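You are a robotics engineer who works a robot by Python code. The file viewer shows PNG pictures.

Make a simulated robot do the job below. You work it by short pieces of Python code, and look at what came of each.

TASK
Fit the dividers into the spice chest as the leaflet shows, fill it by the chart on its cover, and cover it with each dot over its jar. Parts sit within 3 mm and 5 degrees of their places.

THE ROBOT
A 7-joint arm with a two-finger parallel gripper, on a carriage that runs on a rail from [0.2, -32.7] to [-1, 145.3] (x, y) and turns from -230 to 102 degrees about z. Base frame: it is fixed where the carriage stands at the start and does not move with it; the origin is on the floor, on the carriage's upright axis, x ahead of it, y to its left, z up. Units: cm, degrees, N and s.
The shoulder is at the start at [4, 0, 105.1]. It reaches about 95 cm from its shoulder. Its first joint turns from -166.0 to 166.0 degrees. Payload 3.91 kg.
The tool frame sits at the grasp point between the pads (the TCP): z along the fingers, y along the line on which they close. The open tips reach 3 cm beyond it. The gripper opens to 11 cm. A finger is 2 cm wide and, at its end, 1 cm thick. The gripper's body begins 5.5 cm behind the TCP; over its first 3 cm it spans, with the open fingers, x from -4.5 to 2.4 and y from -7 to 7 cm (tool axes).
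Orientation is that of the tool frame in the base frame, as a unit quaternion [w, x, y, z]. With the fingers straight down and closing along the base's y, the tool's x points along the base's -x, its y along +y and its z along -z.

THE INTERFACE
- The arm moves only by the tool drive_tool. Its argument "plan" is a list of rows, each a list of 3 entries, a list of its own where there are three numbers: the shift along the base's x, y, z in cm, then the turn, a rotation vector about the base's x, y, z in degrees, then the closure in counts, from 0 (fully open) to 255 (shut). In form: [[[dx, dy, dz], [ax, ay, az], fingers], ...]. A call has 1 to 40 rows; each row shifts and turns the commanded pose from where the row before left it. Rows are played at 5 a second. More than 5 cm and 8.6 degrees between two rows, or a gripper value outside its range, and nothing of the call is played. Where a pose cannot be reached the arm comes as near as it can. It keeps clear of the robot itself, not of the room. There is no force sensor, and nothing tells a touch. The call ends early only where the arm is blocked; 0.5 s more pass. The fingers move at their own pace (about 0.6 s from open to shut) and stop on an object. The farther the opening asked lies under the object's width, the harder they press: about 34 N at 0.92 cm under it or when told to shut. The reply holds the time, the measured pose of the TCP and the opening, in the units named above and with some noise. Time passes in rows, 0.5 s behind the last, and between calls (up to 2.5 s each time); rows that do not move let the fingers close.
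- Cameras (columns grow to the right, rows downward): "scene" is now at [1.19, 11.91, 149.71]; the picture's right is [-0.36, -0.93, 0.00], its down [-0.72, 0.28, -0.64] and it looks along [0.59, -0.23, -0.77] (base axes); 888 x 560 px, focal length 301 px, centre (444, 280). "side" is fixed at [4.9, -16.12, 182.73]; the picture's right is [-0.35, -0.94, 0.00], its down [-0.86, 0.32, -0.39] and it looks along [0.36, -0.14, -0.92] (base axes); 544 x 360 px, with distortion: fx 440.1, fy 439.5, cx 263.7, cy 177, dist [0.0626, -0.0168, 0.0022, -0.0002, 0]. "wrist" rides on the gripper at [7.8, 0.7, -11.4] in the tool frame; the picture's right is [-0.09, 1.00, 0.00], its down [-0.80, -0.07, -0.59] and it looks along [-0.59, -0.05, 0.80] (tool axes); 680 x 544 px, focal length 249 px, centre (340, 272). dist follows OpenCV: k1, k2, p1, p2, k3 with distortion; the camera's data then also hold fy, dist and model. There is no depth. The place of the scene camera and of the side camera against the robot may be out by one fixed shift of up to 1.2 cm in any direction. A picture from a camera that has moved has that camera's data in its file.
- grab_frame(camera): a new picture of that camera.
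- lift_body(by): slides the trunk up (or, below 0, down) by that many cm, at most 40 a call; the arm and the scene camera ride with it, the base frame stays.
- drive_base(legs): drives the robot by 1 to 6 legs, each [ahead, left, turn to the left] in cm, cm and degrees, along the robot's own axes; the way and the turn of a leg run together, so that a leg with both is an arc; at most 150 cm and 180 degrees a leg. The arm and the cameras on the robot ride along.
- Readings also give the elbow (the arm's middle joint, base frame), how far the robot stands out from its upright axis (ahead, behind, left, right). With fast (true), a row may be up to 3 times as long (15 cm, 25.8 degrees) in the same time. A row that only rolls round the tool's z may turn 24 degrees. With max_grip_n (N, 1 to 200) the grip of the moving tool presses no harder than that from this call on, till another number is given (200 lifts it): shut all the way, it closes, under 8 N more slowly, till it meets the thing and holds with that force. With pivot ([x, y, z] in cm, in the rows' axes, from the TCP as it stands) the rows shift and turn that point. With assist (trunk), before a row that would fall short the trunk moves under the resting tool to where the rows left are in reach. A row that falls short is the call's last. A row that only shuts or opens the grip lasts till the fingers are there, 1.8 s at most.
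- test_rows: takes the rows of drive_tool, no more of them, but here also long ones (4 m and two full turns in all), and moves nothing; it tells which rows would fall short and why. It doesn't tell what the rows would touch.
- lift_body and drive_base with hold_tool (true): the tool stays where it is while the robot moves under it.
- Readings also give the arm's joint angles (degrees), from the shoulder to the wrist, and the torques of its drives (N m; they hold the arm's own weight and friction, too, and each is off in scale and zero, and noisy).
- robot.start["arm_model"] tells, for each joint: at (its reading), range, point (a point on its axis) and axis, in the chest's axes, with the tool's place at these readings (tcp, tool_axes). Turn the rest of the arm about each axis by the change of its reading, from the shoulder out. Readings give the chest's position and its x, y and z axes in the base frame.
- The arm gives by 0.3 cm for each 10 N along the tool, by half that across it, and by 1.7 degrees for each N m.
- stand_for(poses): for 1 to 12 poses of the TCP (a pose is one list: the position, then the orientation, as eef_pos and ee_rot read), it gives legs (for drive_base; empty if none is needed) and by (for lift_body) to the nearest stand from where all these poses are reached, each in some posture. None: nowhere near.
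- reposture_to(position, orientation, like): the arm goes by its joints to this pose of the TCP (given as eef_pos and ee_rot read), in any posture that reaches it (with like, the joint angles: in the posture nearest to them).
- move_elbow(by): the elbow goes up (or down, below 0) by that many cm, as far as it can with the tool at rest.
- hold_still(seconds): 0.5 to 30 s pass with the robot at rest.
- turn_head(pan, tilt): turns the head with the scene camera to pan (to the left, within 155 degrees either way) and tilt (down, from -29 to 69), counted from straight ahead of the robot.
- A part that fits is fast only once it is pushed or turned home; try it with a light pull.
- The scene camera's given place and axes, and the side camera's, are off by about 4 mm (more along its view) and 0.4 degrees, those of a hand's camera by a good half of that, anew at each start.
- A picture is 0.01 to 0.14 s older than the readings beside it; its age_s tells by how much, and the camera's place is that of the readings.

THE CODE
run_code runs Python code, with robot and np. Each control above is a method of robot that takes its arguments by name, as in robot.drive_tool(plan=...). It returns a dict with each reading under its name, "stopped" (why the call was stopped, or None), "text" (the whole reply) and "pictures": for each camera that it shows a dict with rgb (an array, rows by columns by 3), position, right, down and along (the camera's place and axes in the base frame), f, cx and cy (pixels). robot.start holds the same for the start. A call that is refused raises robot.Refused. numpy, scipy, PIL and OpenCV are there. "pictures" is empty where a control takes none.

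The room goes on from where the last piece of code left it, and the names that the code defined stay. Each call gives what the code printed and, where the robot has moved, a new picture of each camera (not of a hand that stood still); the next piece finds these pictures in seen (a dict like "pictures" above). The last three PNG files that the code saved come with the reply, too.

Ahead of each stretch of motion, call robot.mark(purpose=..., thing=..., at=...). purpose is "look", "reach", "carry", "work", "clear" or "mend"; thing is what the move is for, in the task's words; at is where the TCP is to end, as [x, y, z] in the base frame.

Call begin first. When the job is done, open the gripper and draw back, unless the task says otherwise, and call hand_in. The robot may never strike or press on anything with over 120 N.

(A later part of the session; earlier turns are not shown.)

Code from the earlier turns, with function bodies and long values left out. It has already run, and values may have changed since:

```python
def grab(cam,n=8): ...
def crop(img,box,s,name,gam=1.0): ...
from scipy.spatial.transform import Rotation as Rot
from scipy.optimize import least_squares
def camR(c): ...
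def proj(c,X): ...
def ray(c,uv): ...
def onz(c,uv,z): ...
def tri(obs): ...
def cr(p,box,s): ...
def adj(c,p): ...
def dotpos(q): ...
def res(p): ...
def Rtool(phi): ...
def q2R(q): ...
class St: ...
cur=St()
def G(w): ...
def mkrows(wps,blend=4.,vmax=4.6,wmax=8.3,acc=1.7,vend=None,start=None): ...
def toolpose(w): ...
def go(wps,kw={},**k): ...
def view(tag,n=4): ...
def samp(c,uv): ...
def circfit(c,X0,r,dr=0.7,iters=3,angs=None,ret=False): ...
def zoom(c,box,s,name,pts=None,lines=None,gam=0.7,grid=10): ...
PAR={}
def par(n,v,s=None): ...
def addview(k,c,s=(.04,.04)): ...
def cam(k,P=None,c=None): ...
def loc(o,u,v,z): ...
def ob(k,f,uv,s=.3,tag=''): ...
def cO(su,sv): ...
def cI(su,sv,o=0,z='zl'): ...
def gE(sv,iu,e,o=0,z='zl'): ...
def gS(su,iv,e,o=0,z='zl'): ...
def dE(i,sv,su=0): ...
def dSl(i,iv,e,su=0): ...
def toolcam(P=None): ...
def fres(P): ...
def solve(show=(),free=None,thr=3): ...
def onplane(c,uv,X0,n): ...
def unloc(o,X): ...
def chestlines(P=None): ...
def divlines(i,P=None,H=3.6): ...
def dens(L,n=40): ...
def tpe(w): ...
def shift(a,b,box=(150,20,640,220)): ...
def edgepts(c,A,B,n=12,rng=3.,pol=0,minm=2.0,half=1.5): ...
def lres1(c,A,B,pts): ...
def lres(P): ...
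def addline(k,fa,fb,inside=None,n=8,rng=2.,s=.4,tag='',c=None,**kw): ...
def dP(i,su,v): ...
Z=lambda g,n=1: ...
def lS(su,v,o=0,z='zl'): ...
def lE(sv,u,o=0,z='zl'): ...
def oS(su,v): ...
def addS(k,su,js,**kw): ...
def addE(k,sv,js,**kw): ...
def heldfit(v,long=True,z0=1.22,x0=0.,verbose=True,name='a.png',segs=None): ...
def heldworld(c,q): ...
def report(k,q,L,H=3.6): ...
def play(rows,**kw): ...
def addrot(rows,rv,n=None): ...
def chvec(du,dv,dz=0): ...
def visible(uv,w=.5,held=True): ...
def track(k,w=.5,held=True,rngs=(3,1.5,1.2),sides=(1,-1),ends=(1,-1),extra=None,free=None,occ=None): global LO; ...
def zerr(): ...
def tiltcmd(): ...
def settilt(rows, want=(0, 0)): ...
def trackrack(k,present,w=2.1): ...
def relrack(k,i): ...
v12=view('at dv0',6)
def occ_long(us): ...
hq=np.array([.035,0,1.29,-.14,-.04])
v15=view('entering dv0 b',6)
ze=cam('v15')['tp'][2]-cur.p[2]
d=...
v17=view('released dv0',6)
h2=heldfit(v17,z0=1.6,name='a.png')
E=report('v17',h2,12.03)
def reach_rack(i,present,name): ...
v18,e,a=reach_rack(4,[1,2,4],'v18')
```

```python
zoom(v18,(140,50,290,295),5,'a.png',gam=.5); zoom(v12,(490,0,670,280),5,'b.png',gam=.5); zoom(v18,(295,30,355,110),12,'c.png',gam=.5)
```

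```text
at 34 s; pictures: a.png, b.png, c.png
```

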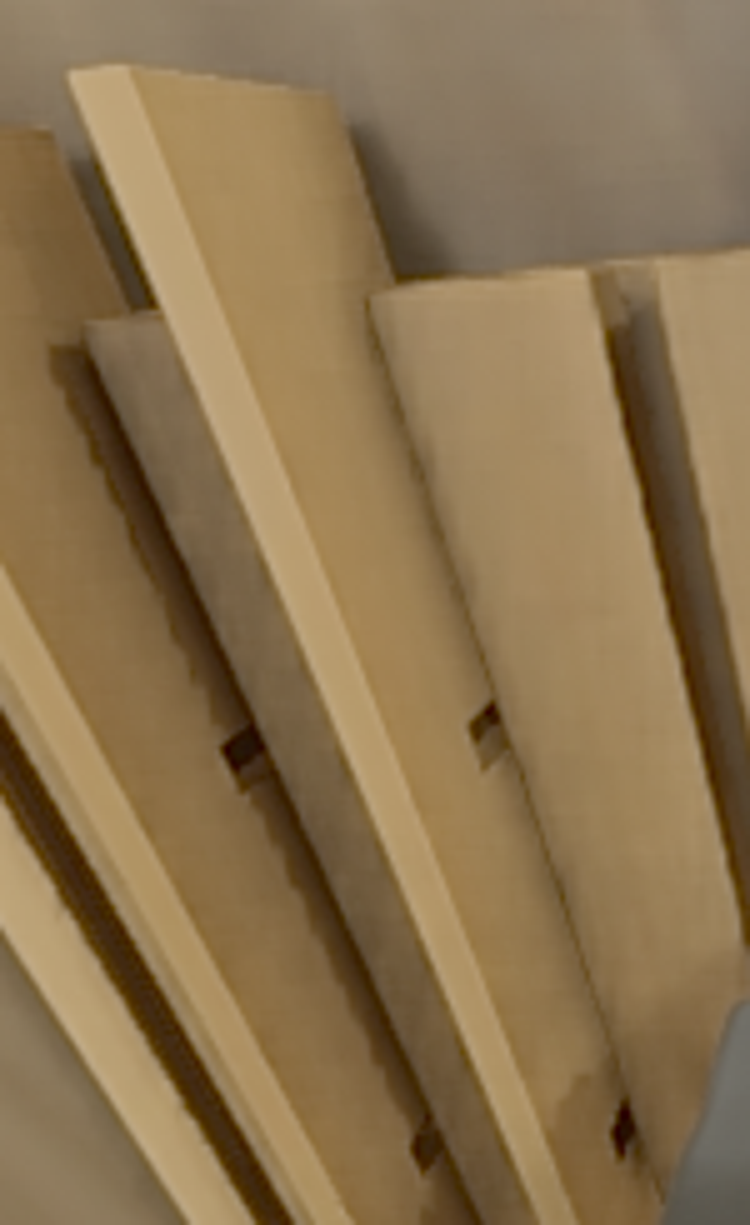

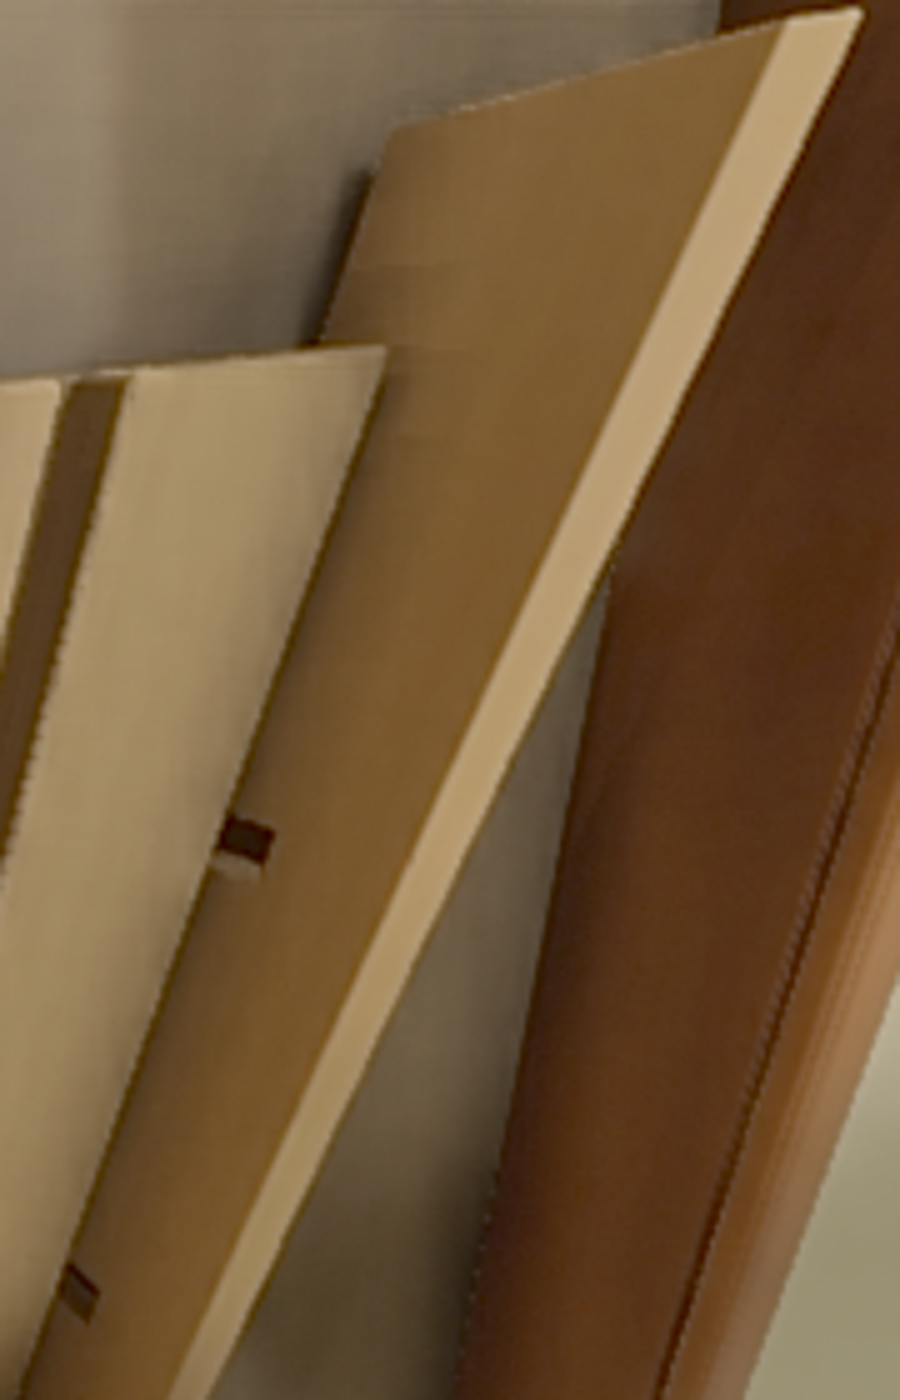

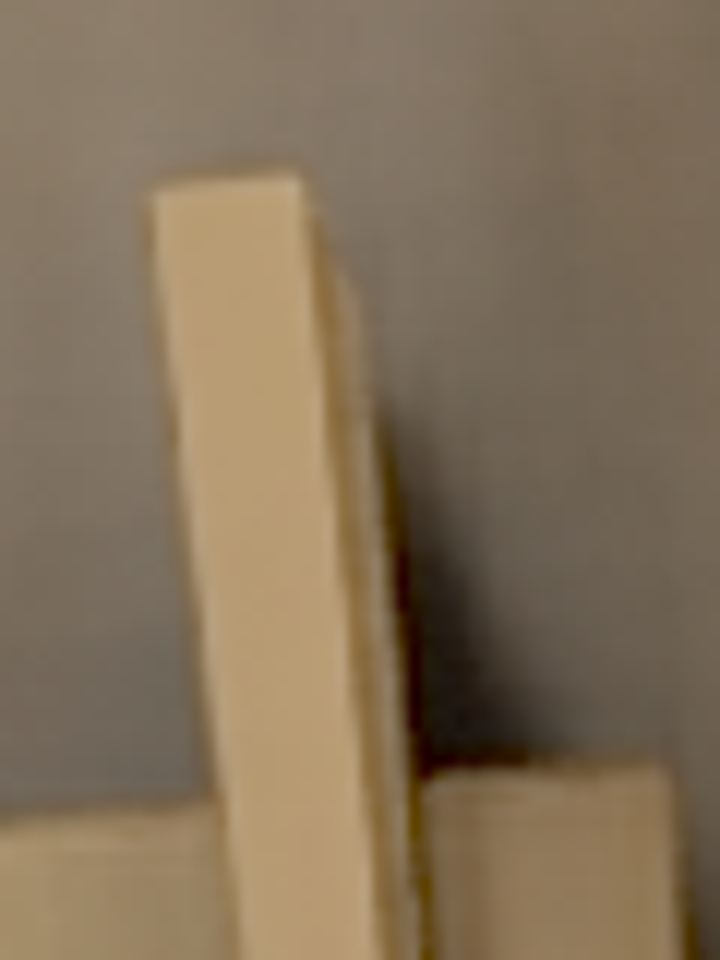

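```python
for k,i,su,box,qs in[('v18',2,-1,(140,50),[(130,64),(332,92),(467,725),(482,773),(610,1121),(619,1163)]),('v18',1,-1,(140,50),[(50,128),(220,750),(243,793),(410,1140),(424,1173)]),('v12',4,1,(490,0),[(787,17),(392,127),(277,828),(258,881),(103,1297),(89,1325),(388,345)])]:
    o=PAR[f'dv{i}']; n=loc([0,0,o[2]],1,0,0)
    print(k,i,'\n',unloc(o,onplane(cam(k),[cr(q,box,5) for q in qs],loc(o,su*.25,0,0),n))[:,1:].T)
print(unloc(PAR['dv3'],[np.r_[PAR[f'dv{i}'][:2],0] for i in range(5)]))
print(unloc(PAR['dv4'],tri([(cam('v18'),cr((672,765),(295,30),12)),(cam('v2'),cr((1232,454),(145,0),5)),(cam('v3'),cr((840,269),(130,0),3))])[0]))
```

```text
v18 2 
 [[-9.113 -9.111 -3.334 -2.772  2.563  3.206]
 [80.235 76.625 78.464 78.508 78.301 78.477]]
v18 1 
 [[-9.093 -3.3   -2.751  2.604  3.202]
 [76.572 78.459 78.413 78.354 78.389]]
v12 4 
 [[-9.12  -9.114 -3.361 -2.808  2.69   3.198 -7.484]
 [80.259 76.532 78.429 78.448 78.53  78.471 77.5  ]]
[[ 8.948  0.016  0.   ]
 [ 5.969  0.072  0.   ]
 [ 2.99   0.072  0.   ]
 [ 0.     0.     0.   ]
 [-2.978  0.071  0.   ]]
[[-1.388 -7.45  77.511]]
at 34 s; pictures: none, as the robot has not moved
```

```python
for i in(1,2,4): PAR[f'dv{i}'][:2]=loc(PAR[f'dv{i}'],0,-.07,0)[:2]
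PAR['dL'][1]=9.04
def grip_rack(k,i,ztool=81.15):
    e,a=relrack(k,i); d=loc([0,0,PAR[f'dv{i}'][2]],-e[0],-e[1],ztool-e[2])
    play([[list(map(float,d)),[0,0,float(-a+.14-.14)],int(G(1.9))]]+Z(255))
    vg=view('gripped'); return vg
vg=grip_rack('v18',4)
hq=heldfit(vg,long=False,z0=.88,name='b.png')
def carry_short(iv,hq,phi,off=(0,-.1,-.1)):
    ch=PAR['chest']; T=loc(ch,hq[0],6.0*iv,81.45+3.6+hq[2])+off
    robot.mark(purpose='carry',thing='short divider',at=[T[0],T[1],81.6])
    p0=cur.p.copy()
    rows=mkrows([(p0+[0,0,2.5],cur.phi,255,1.6),(p0+[0,0,9],cur.phi,255),(T+[0,0,5],phi,255),(T,phi,255,2.2)],blend=[.5,3.5,3.])
    play(settilt(rows,(0,0))+Z(255))
carry_short(1,hq,176.55)
v19=view('above groove s1',6); addview('v19',v19,(.12,.15))
zoom(cam('v19'),(30,0,600,320),2.5,'a.png',lines=chestlines())
```

```text
tool in divider frame [ 0.087 -0.046 81.533] yaw -0.14 tilt [ 0.23   0.031 -0.039] tool-cmd [ 0.076 -0.017  0.233]
n=2 t=35.2 stop=None cmd=[58.23 10.14 80.92] phi=251.76 eef=[58.48, 10.05, 81.03] camtool-cmd=[ 0.18 -0.01  0.15] roterr=[ 0.17  0.11 -0.17] w=0.43
   q=[9.5, 51.4, 28.2, 95.2, -33.2, 42.1, -36.6] tau=[0.1, -21.28, 3.8, -4.73, -0.07, 0.06, 0.0]
held [ 0.095 -0.03   1.099 -0.193 -0.035] [(10, np.float64(0.13)), (9, np.float64(-0.18)), (10, np.float64(0.17)), (10, np.float64(-0.15)), (3, np.float64(0.0))]
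n=16 t=38.6 stop=None cmd=[ 41.58 -14.18  86.05] phi=176.55 eef=[41.67, -14.25, 86.02] camtool-cmd=[0.11 0.01 0.07] roterr=[-0.3   0.16 -0.01] w=0.4
   q=[32.0, 28.0, 13.3, 126.2, -14.5, 27.2, -3.8] tau=[-0.02, -15.69, 0.87, -3.47, -0.04, 0.06, 0.01]
at 39 s; pictures: scene, wrist, side, b.png, a.png
```

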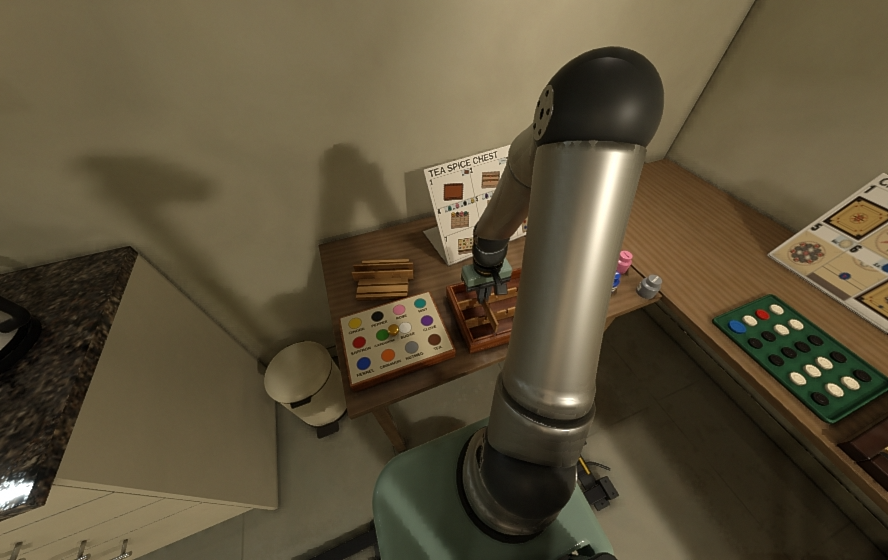

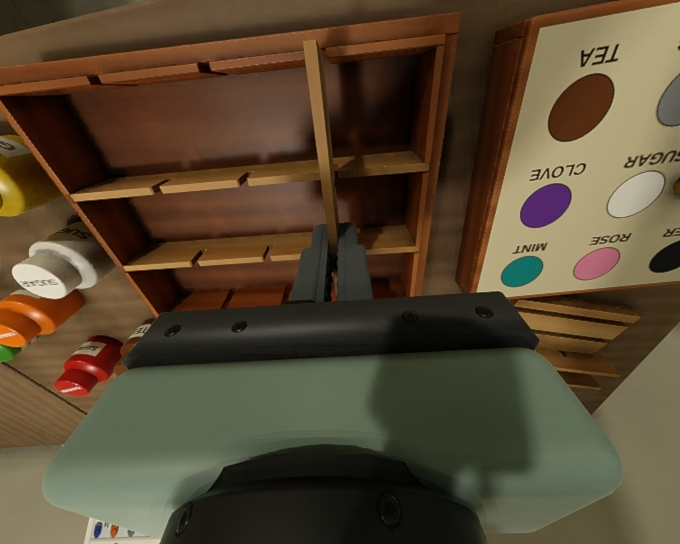

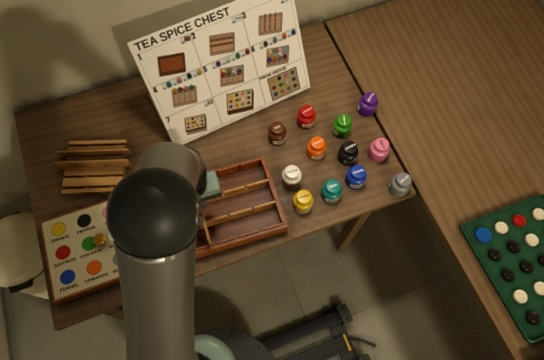

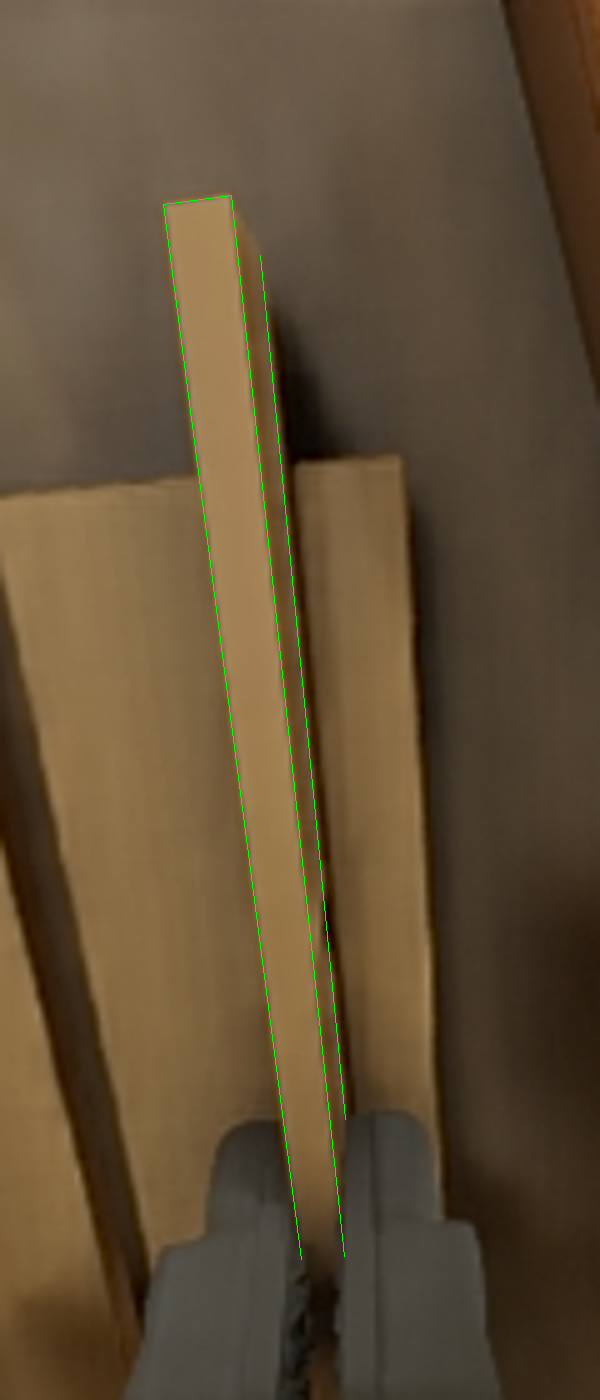

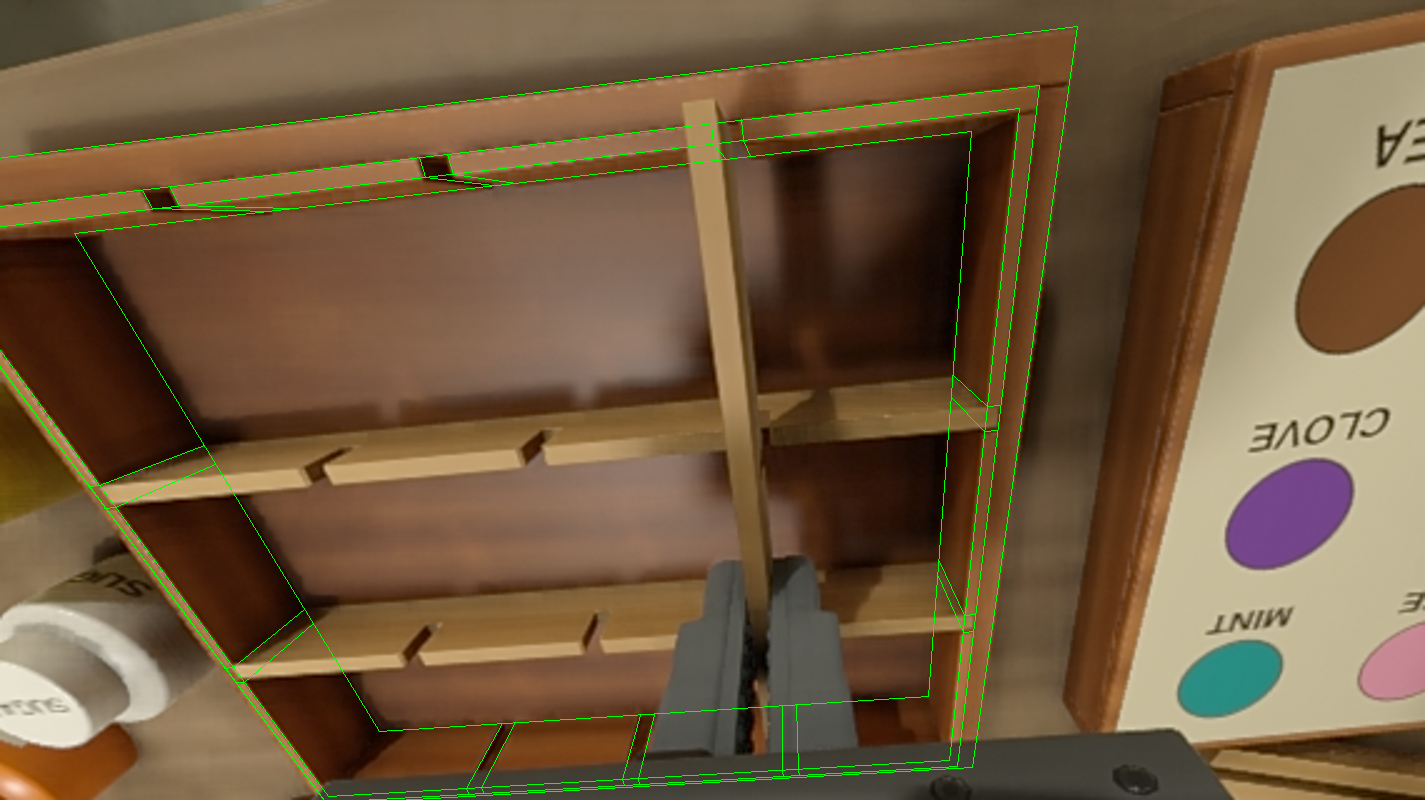

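```python
def heldfit(v,long=False,z0=.86,name=None,verbose=True):
    c=dict(v); c.update(toolcam())
    def X(q,x,y,dz=0): return np.array([q[0],q[1],z0])+Rot.from_euler('z',q[2],degrees=True).apply([x,y,dz])
    q=np.array([0,0,0,.25]); L=9.04
    for it,rng in enumerate((4,2,1.5)):
        E=[]; t=.25
        for a,b in [(1.9,5.3),(5.5,8.7)]:
            for s in(-1,1):
                A,B=X(q,a,s*t),X(q,b,s*t); pa,pb,m=proj(c,[A,B,X(q,a,0)]); d=pb-pa; pol=np.sign((m-pa)@[-d[1],d[0]])
                E.append(((a,s),(b,s),edgepts(c,A,B,14,rng,pol,minm=1.),.25))
        A,B=X(q,L,-.15),X(q,L,.15); pa,pb,m=proj(c,[A,B,X(q,L-1,0)]); d=pb-pa; pol=np.sign((m-pa)@[-d[1],d[0]])
        E.append(((L,-.6),(L,.6),edgepts(c,A,B,4,rng+1,pol,minm=1.,half=.7),.15))
        f=lambda q:np.concatenate([lres1(c,X(q,a[0],a[1]*q[3]),X(q,b[0],b[1]*q[3]),p)/s for a,b,p,s in E]+[[(q[3]-.25)/.02]])
        s=least_squares(f,q,loss='cauchy'); q=s.x
    if verbose: print('held',q.round(3),[(len(p),float(lres1(c,X(q,a[0],a[1]*q[3]),X(q,b[0],b[1]*q[3]),p).std().round(2))) for a,b,p,s in E])
    ls=[[X(q,L,-t),X(q,0,-t)],[X(q,L,t),X(q,0,t)],[X(q,L,t),X(q,L,t,3.65),X(q,0,t,3.65)],[X(q,L,t),X(q,L,-t)]]
    if name: zoom(c,(280,20,380,260),5,name,lines=ls)
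    return np.array([q[0],q[1],z0,q[2],0])
print(heldfit(vg)); hq=heldfit(v19,name='b.png')
_vis=visible
def visible(uv,w=.5,held=True):
    ok=_vis(uv,w,False)
    if held: ok&=~((uv[:,0]>295+uv[:,1]*.125)&(uv[:,0]<324+uv[:,1]*.085)&(uv[:,1]>(0 if held=='long' else 30)))
    return ok
track('v19'); E=report('v19',hq,9.04)
for n,u in(('L0',3.),('L1',-3.)): par(n,[u,0,0,80.66,0],[.1,.1,.3,.5,2.])
def LP(n,du,v): return lambda P:loc(P['chest'],P[n][0]+du-v*np.radians(P[n][2]),v+P[n][1],P[n][3]+v*np.radians(P[n][4]))
def longlines(P=PAR):
    L=[]
    for n in('L0','L1'):
        L.append([LP(n,a,b)(P) for a,b in[(-.25,-12.04),(.25,-12.04),(.25,12.04),(-.25,12.04),(-.25,-12.04)]])
        for iv in(-6,0,6):
            for e in(-.305,.305): L.append([LP(n,-.25,iv+e)(P),LP(n,.25,iv+e)(P)])
    return L
zoom(cam('v19'),(50,130,290,290),6,'a.png',lines=longlines()); zoom(cam('v19'),(280,10,470,270),5,'c.png',lines=longlines())
```

```text
held [ 0.065 -0.013 -0.173  0.238] [(14, 0.13), (13, 0.13), (14, 0.1), (14, 0.12), (4, 0.21)]
[ 0.065 -0.013  0.86  -0.173  0.   ]
held [ 0.06  -0.028 -0.112  0.24 ] [(9, 0.14), (14, 0.12), (14, 0.16), (14, 0.11), (4, 0.12)]
v19 [-0.036  0.075 -0.005 -0.197 -0.019  0.025] sd [0.009 0.013 0.017 0.07  0.07  0.028]
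   S-1,0:0.2 S-1,1:-0.3 S-1,2:-0.3 S-1,3:0.2 g-1,-1,-1:-0.1 g-1,-1,1:0.1 g-1,0,-1:-0.3 g-1,0,1:0.3 E1,0:-0.0 E1,1:0.0 E1,2:0.1 h1,-1,1:0.2 h1,1,1:0.2 E-1,0:-0.0 E-1,1:-0.1 E-1,2:0.0 h-1,-1,-1:0.5 h-1,-1,1:-0.7 h-1,1,-1:-0.2 h-1,1,1:-0.2
bottom edge in chest frame
 [[-8.937  5.909 81.667]
 [ 0.103  5.92  81.65 ]
 [ 9.143  5.931 81.633]] 
 tool-cmd [0.075 0.083 0.061] [-0.497  0.139  0.012]
at 39 s; pictures: b.png, a.png, c.png
```

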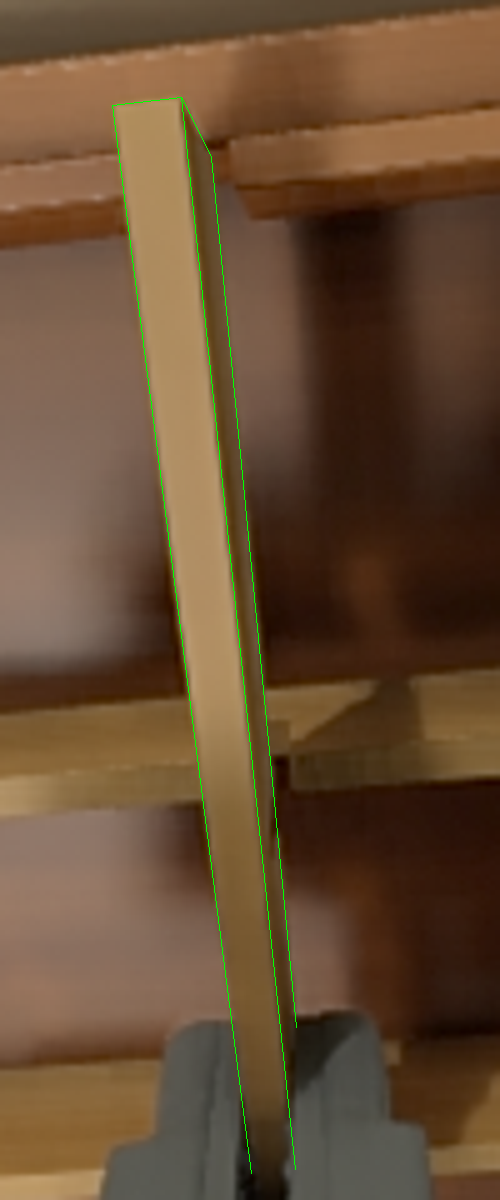

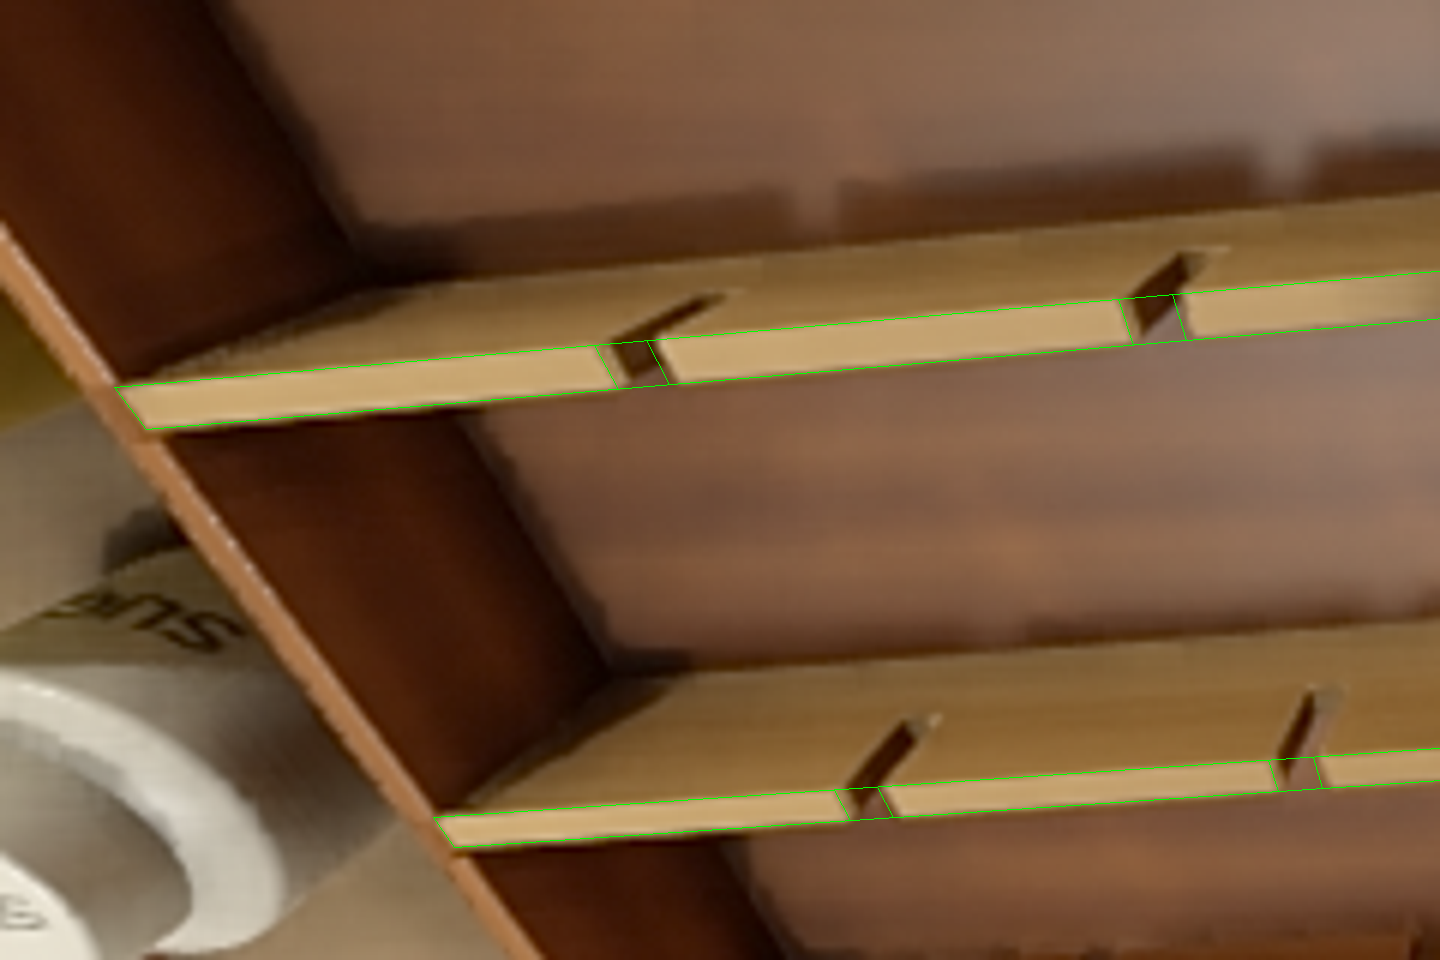

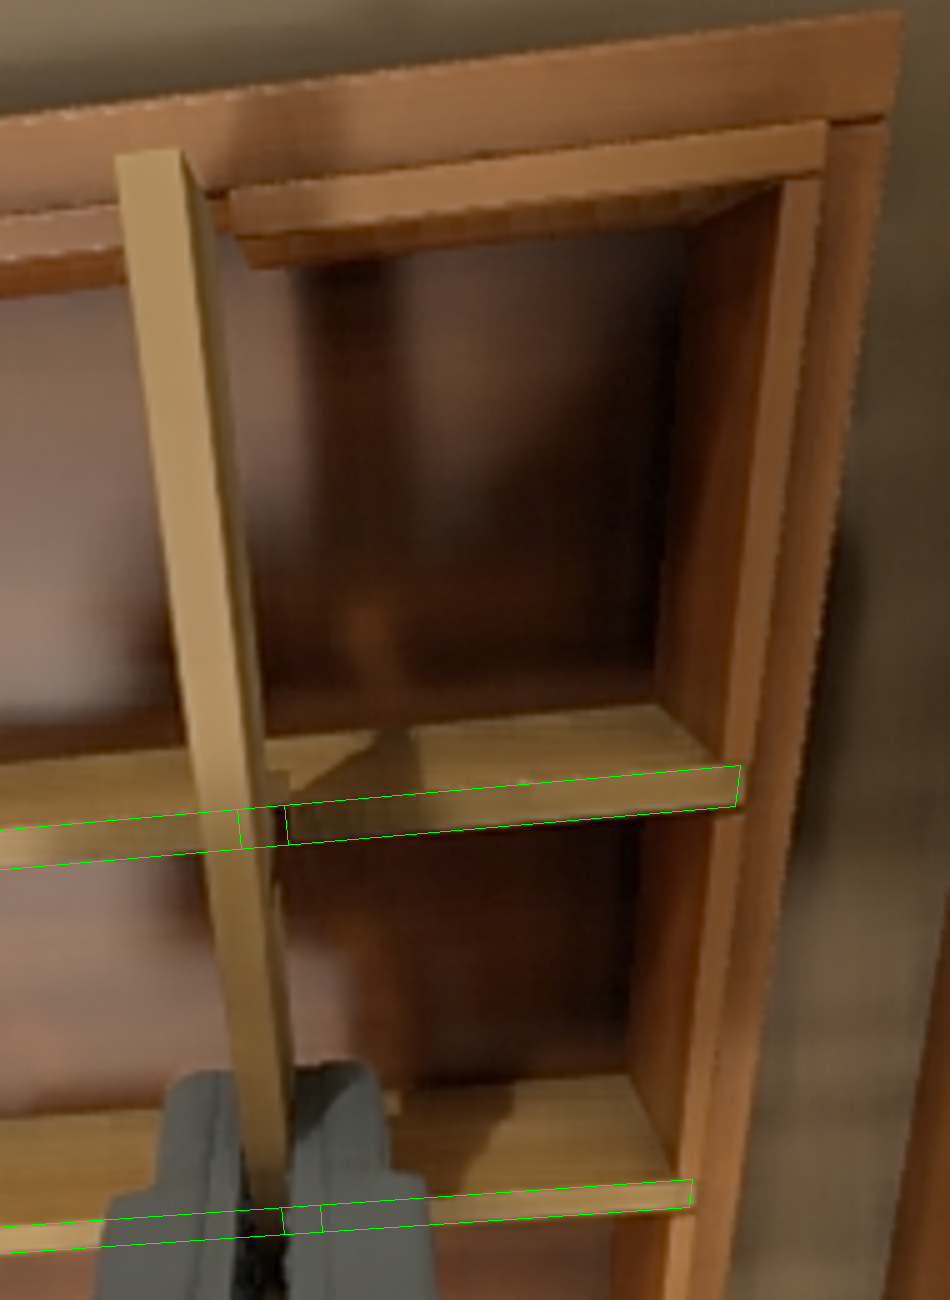

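```python
nview=[100]
def look(tag,hq=None,iv=None,occ=None,w=.5):
    nview[0]+=1; k=f'v{nview[0]}'; v=view(tag,5); addview(k,v,(.12,.15)); track(k,occ=occ,w=w)
    h=heldfit(v,z0=hq[2]); E=report(k,h,9.04,H=3.65); return k,h,E
def corr(k,E,iv,dz,gain=1.,tilt=True):
    d=chvec(-E[1,0]*gain,(6*iv-E[1,1])*gain,dz); yaw=-np.degrees((E[2,1]-E[0,1])/18.08)*gain
    e=np.degrees(Rot.from_matrix(cam(k)['tR']@Rtool(cur.phi).T).as_rotvec())
    t=-e[:2]*.7*(np.abs(e[:2])>.2)*tilt
    d[1]-=np.radians(t[0])*4.5; d[0]+=np.radians(t[1])*4.5
    return [list(map(float,d)),[float(t[0]),float(t[1]),float(yaw)],255]
robot.mark(purpose='work',thing='short divider',at=[cur.p[0],cur.p[1],81.55])
play([corr('v19',E,1,-.45)]+Z(255))
k,h,E=look('s1 low',hq)
if abs(E[1,0])<.12 and abs(E[:,1]-6).max()<.12:
    play([corr(k,E,1,-.2,.8,False),[[0,0,-.3],[0,0,0],255],[[0,0,-.3],[0,0,0],255]])
    k,h,E=look('s1 in',hq)
```

```text
n=2 t=39.2 stop=None cmd=[ 41.48 -14.12  85.6 ] phi=176.48 eef=[41.39, -14.14, 85.61] camtool-cmd=[ 0.07 -0.    0.16] roterr=[ 0.16 -0.11  0.16] w=0.4
   q=[32.5, 28.5, 13.5, 126.5, -14.2, 26.4, -4.3] tau=[-0.24, -15.64, 0.24, -3.67, -0.11, -0.02, 0.05]
v101 [-0.068  0.07  -0.089 -0.139  0.078 -0.099] sd [0.009 0.012 0.016 0.066 0.076 0.03 ]
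   S-1,0:-0.0 S-1,1:0.0 S-1,2:-0.1 S-1,3:0.2 g-1,-1,-1:-0.2 g-1,-1,1:0.1 g-1,0,-1:-0.3 g-1,0,1:0.2 E1,0:0.0 E1,1:-0.0 E1,2:0.1 h1,-1,-1:-0.8 h1,-1,1:0.3 h1,1,1:0.2 E-1,0:-0.1 E-1,1:-0.0 E-1,2:0.0 h-1,-1,-1:-0.3 h-1,-1,1:-0.3 h-1,1,-1:-0.5 h-1,1,1:-0.2
held [ 0.061 -0.028 -0.107  0.239] [(10, 0.22), (14, 0.12), (14, 0.16), (14, 0.11), (4, 0.13)]
bottom edge in chest frame
 [[-9.096  5.986 81.157]
 [-0.056  5.994 81.162]
 [ 8.984  6.002 81.167]] 
 tool-cmd [0.006 0.066 0.074] [ 0.026 -0.032  0.066]
n=3 t=40.2 stop=None cmd=[ 41.53 -14.12  84.8 ] phi=176.44 eef=[41.55, -14.22, 84.87] camtool-cmd=[0.02 0.19 0.04] roterr=[ 0.18 -0.04  0.21] w=0.4
   q=[31.8, 29.5, 12.9, 126.6, -14.7, 25.2, -3.7] tau=[-1.02, -15.17, 0.77, -3.98, -0.05, 0.13, 0.05]
v102 [-0.015 -0.075  0.084 -0.245 -0.02  -0.16 ] sd [0.008 0.011 0.015 0.063 0.073 0.031]
   S-1,0:0.1 S-1,1:-0.1 S-1,2:-0.2 S-1,3:0.3 g-1,-1,-1:-0.2 g-1,-1,1:0.0 g-1,0,-1:-0.2 g-1,0,1:0.3 E1,0:0.0 E1,1:0.1 E1,2:0.0 h1,-1,1:0.2 h1,1,1:0.1 E-1,0:-0.1 E-1,1:-0.1 E-1,2:-0.0 h-1,-1,-1:-0.4 h-1,-1,1:-0.8 h-1,1,-1:-0.1 h-1,1,1:-0.6
held [ 0.06  -0.028 -0.06   0.24 ] [(11, 0.18), (14, 0.13), (14, 0.14), (14, 0.11), (4, 0.14)]
bottom edge in chest frame
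 [[-9.056  6.045 80.405]
 [-0.016  6.037 80.416]
 [ 9.024  6.029 80.427]] 
 tool-cmd [0.    0.112 0.127] [-0.068 -0.064  0.053]
at 40 s; pictures: scene, wrist, side
```

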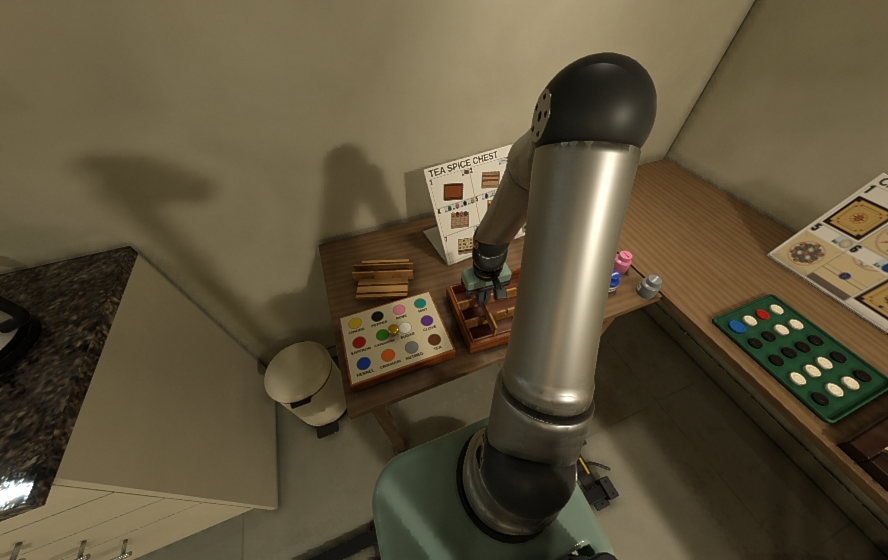

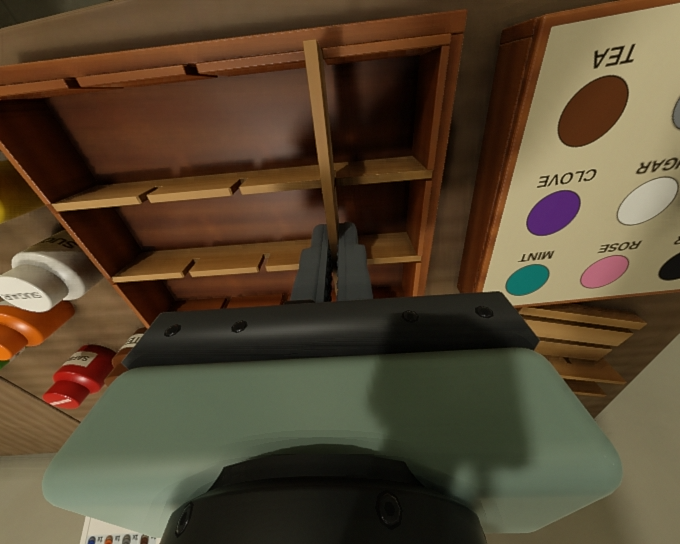

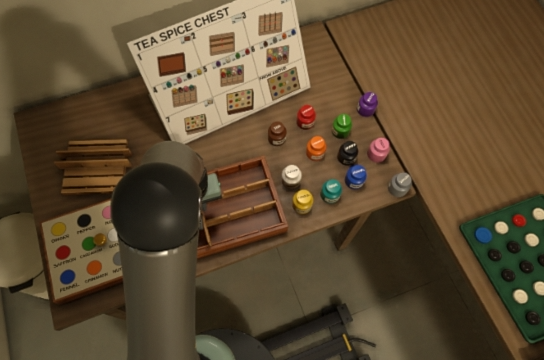

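```python
D=lambda *zs:[[[0,0,-float(z)],[0,0,0],255] for z in zs]
def free(k,h,hq): return cam(k)['tp'][2]-cur.p[2]<.25 and abs(h[0]-hq[0])<.04
play([corr(k,E,1,-.35,.8,False)]+D(.4)); k,h,E=look('s1 a',hq)
if free(k,h,hq):
    play([corr(k,E,1,-.45,.8,False)]+D(.45,.35)); k,h,E=look('s1 b',hq)
    if free(k,h,hq):
        dz=E[1,2]-77.02+.2
        play([corr(k,E,1,-dz*.35,.5,False)]+D(dz*.35,dz*.3)); k,h,E=look('s1 c',hq)
```

```text
n=2 t=41.0 stop=None cmd=[ 41.54 -14.15  84.05] phi=176.48 eef=[41.47, -14.15, 84.04] camtool-cmd=[0.   0.07 0.11] roterr=[ 0.09 -0.04  0.03] w=0.4
   q=[31.4, 30.6, 12.3, 126.6, -15.1, 24.2, -3.4] tau=[0.25, -15.18, 1.45, -3.59, 0.09, 0.08, -0.04]
v103 [-0.068  0.073  0.007 -0.166  0.039  0.003] sd [0.007 0.01  0.015 0.059 0.077 0.029]
   S-1,0:0.3 S-1,1:-0.2 S-1,2:-0.2 S-1,3:0.2 g-1,-1,-1:-0.1 g-1,-1,1:0.1 g-1,0,-1:-0.2 g-1,0,1:0.2 E1,0:0.1 E1,1:-0.1 E1,2:0.2 h1,-1,1:0.1 h1,1,1:0.2 E-1,0:-0.1 E-1,1:-0.0 E-1,2:-0.0 h-1,-1,-1:0.3 h-1,-1,1:-0.4 h-1,1,-1:0.0 h-1,1,1:-0.4
held [ 0.059 -0.028 -0.022  0.241] [(13, 0.22), (14, 0.12), (14, 0.13), (14, 0.1), (4, 0.15)]
bottom edge in chest frame
 [[-9.115  6.046 79.65 ]
 [-0.075  6.036 79.651]
 [ 8.965  6.026 79.653]] 
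 tool-cmd [-0.066  0.145  0.112] [-0.076 -0.005  0.038]
n=3 t=41.9 stop=None cmd=[ 41.6  -14.18  82.8 ] phi=176.53 eef=[41.57, -14.14, 82.84] camtool-cmd=[-0.03  0.05  0.1 ] roterr=[ 0.06 -0.11  0.01] w=0.4
   q=[30.7, 32.4, 11.5, 126.4, -15.8, 22.5, -2.9] tau=[0.0, -16.13, 0.53, -3.64, 0.02, 0.09, 0.02]
v104 [-0.059  0.077  0.036 -0.042  0.097  0.056] sd [0.006 0.009 0.013 0.055 0.077 0.029]
   S-1,0:-0.4 S-1,1:-0.0 S-1,2:-0.3 S-1,3:0.2 g-1,-1,-1:0.1 g-1,-1,1:0.1 g-1,0,-1:-0.5 g-1,0,1:0.2 E1,0:0.1 E1,1:-0.1 E1,2:0.1 h1,-1,1:0.3 h1,1,1:-0.0 E-1,0:-0.3 E-1,1:-0.1 E-1,2:0.1 h-1,-1,-1:-0.2 h-1,-1,1:-0.7 h-1,1,-1:-0.4 h-1,1,1:-0.2
held [ 0.063 -0.024 -0.059  0.242] [(14, 0.18), (14, 0.13), (14, 0.13), (14, 0.11), (4, 0.14)]
bottom edge in chest frame
 [[-9.081  5.992 78.417]
 [-0.041  6.001 78.42 ]
 [ 8.999  6.009 78.424]] 
 tool-cmd [-0.091  0.129  0.132] [ 0.022 -0.021  0.067]
n=3 t=42.7 stop=None cmd=[ 41.62 -14.18  81.2 ] phi=176.50 eef=[41.61, -14.15, 81.43] camtool-cmd=[-0.03  0.1   0.27] roterr=[0.18 0.01 0.14] w=0.4
   q=[29.6, 34.5, 10.3, 126.1, -16.4, 20.6, -2.3] tau=[-0.28, -13.44, 0.04, -2.63, -0.09, 0.0, 0.08]
v105 [-0.025  0.054  0.02  -0.216 -0.041  0.018] sd [0.004 0.009 0.017 0.069 0.117 0.033]
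   S-1,1:-0.1 S-1,2:-0.2 S-1,3:0.3 g-1,0,-1:-0.3 g-1,0,1:0.3 g-1,1,-1:-0.5 E1,0:0.0 E1,1:-0.2 h1,-1,-1:-1.1 h1,-1,1:0.1 E-1,1:-0.0 h-1,1,-1:-0.0
held [ 0.071 -0.025 -0.063  0.241] [(14, 0.21), (14, 0.12), (14, 0.12), (14, 0.1), (4, 0.11)]
bottom edge in chest frame
 [[-9.03   6.004 76.97 ]
 [ 0.01   6.023 76.975]
 [ 9.05   6.042 76.979]] 
 tool-cmd [-0.051  0.155  0.286] [-0.037 -0.026  0.155]
at 43 s; pictures: scene, wrist, side
```

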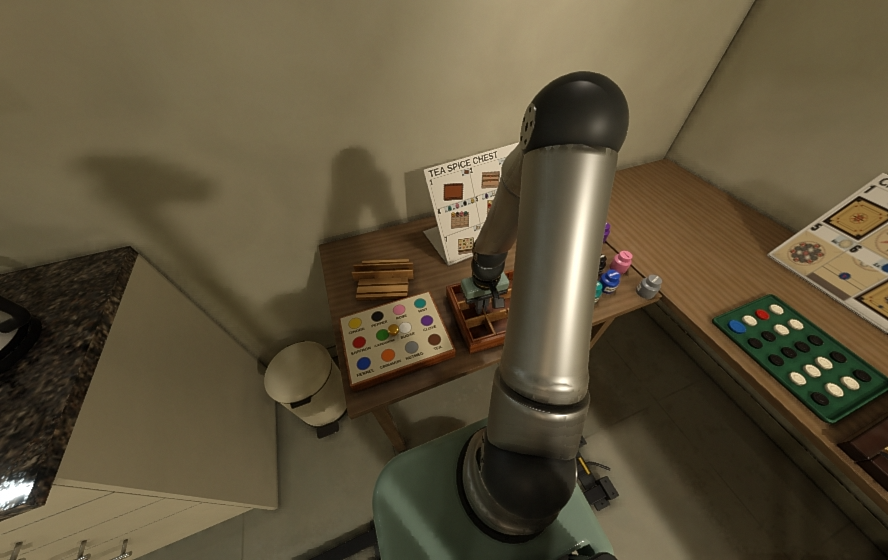

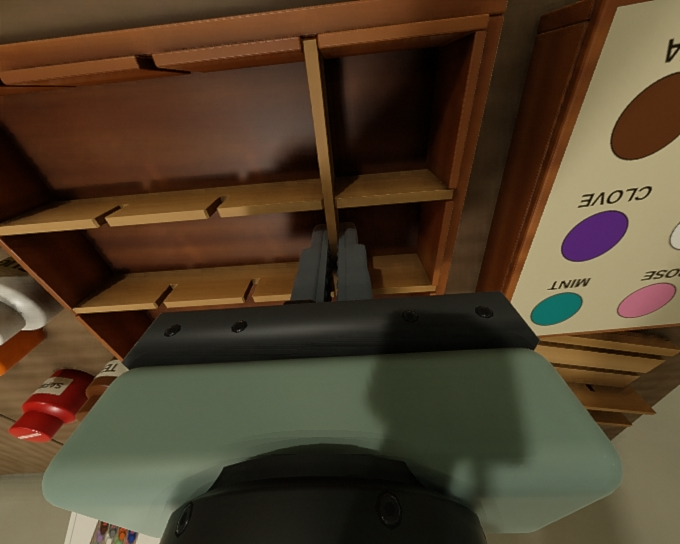

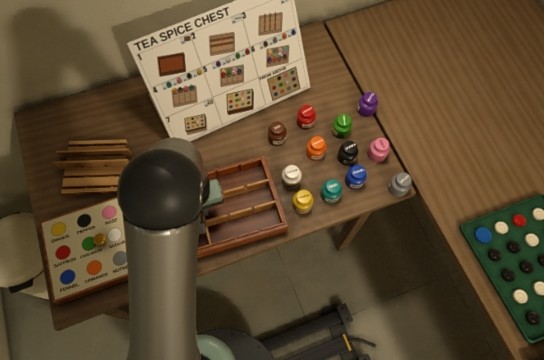

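```python
def release(thing,up=.15,w=2.1):
    robot.mark(purpose='clear',thing=thing,at=[cur.p[0],cur.p[1],87.])
    play([[[0,0,float(up)],[0,0,0],int(G(w))]]+Z(G(w)))
release('short divider')
def reach_rack(i,present,name):
    o=PAR[f'dv{i}']; T=np.array([o[0]-.08,o[1]-.03,80.98]); g=G(2.1)
    robot.mark(purpose='reach',thing='short divider',at=list(T))
    up=cur.p.copy(); up[2]=89.3
    rows=mkrows([(up,cur.phi,g),(T+[0,0,8.3],270+o[2],g),(T,270+o[2],g,2.5)],blend=[4,4])
    play(settilt(rows,(-.1,0)))
    v=view(name,6); addview(name,v,(.15,.15)); trackrack(name,present); e,a=relrack(name,i)
    zoom(cam(name),(100,0,520,320),3,'a.png',lines=sum([divlines(j) for j in present],[]))
    return v,e,a
v20,e,a=reach_rack(2,[1,2],'v20')
```

```text
n=2 t=43.2 stop=None cmd=[ 41.62 -14.18  81.35] phi=176.50 eef=[41.52, -14.12, 81.27] camtool-cmd=[-0.07 -0.   -0.01] roterr=[ 0.12 -0.01  0.14] w=2.09
   q=[29.5, 34.6, 10.2, 126.1, -16.5, 20.5, -2.2] tau=[0.39, -16.81, 0.58, -3.11, 0.0, 0.1, -0.07]
n=15 t=46.7 stop=None cmd=[63.9   8.23 80.98] phi=251.69 eef=[63.87, 8.18, 80.86] camtool-cmd=[-0.05 -0.   -0.06] roterr=[-0.08  0.23  0.07] w=2.09
   q=[10.3, 57.3, 29.0, 82.6, -32.8, 49.0, -42.4] tau=[0.97, -23.28, 4.02, -4.88, -0.06, -0.02, 0.08]
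v20 [-0.125  0.067  0.119 -0.01  -0.     0.007] sd [0.01  0.007 0.032 0.142 0.149 0.074]
   d1:0.2 d1:-0.2 d1:0.1 d1:-0.1 e1:0.1 d2:0.1 d2:-0.2 d2:0.1 d2:-0.1 e2:-0.1
tool in divider frame [-0.251 -0.044 81.037] yaw 0.07 tilt [-0.091  0.234  0.072] tool-cmd [-0.172  0.067  0.057]
at 47 s; pictures: scene, wrist, side, a.png
```

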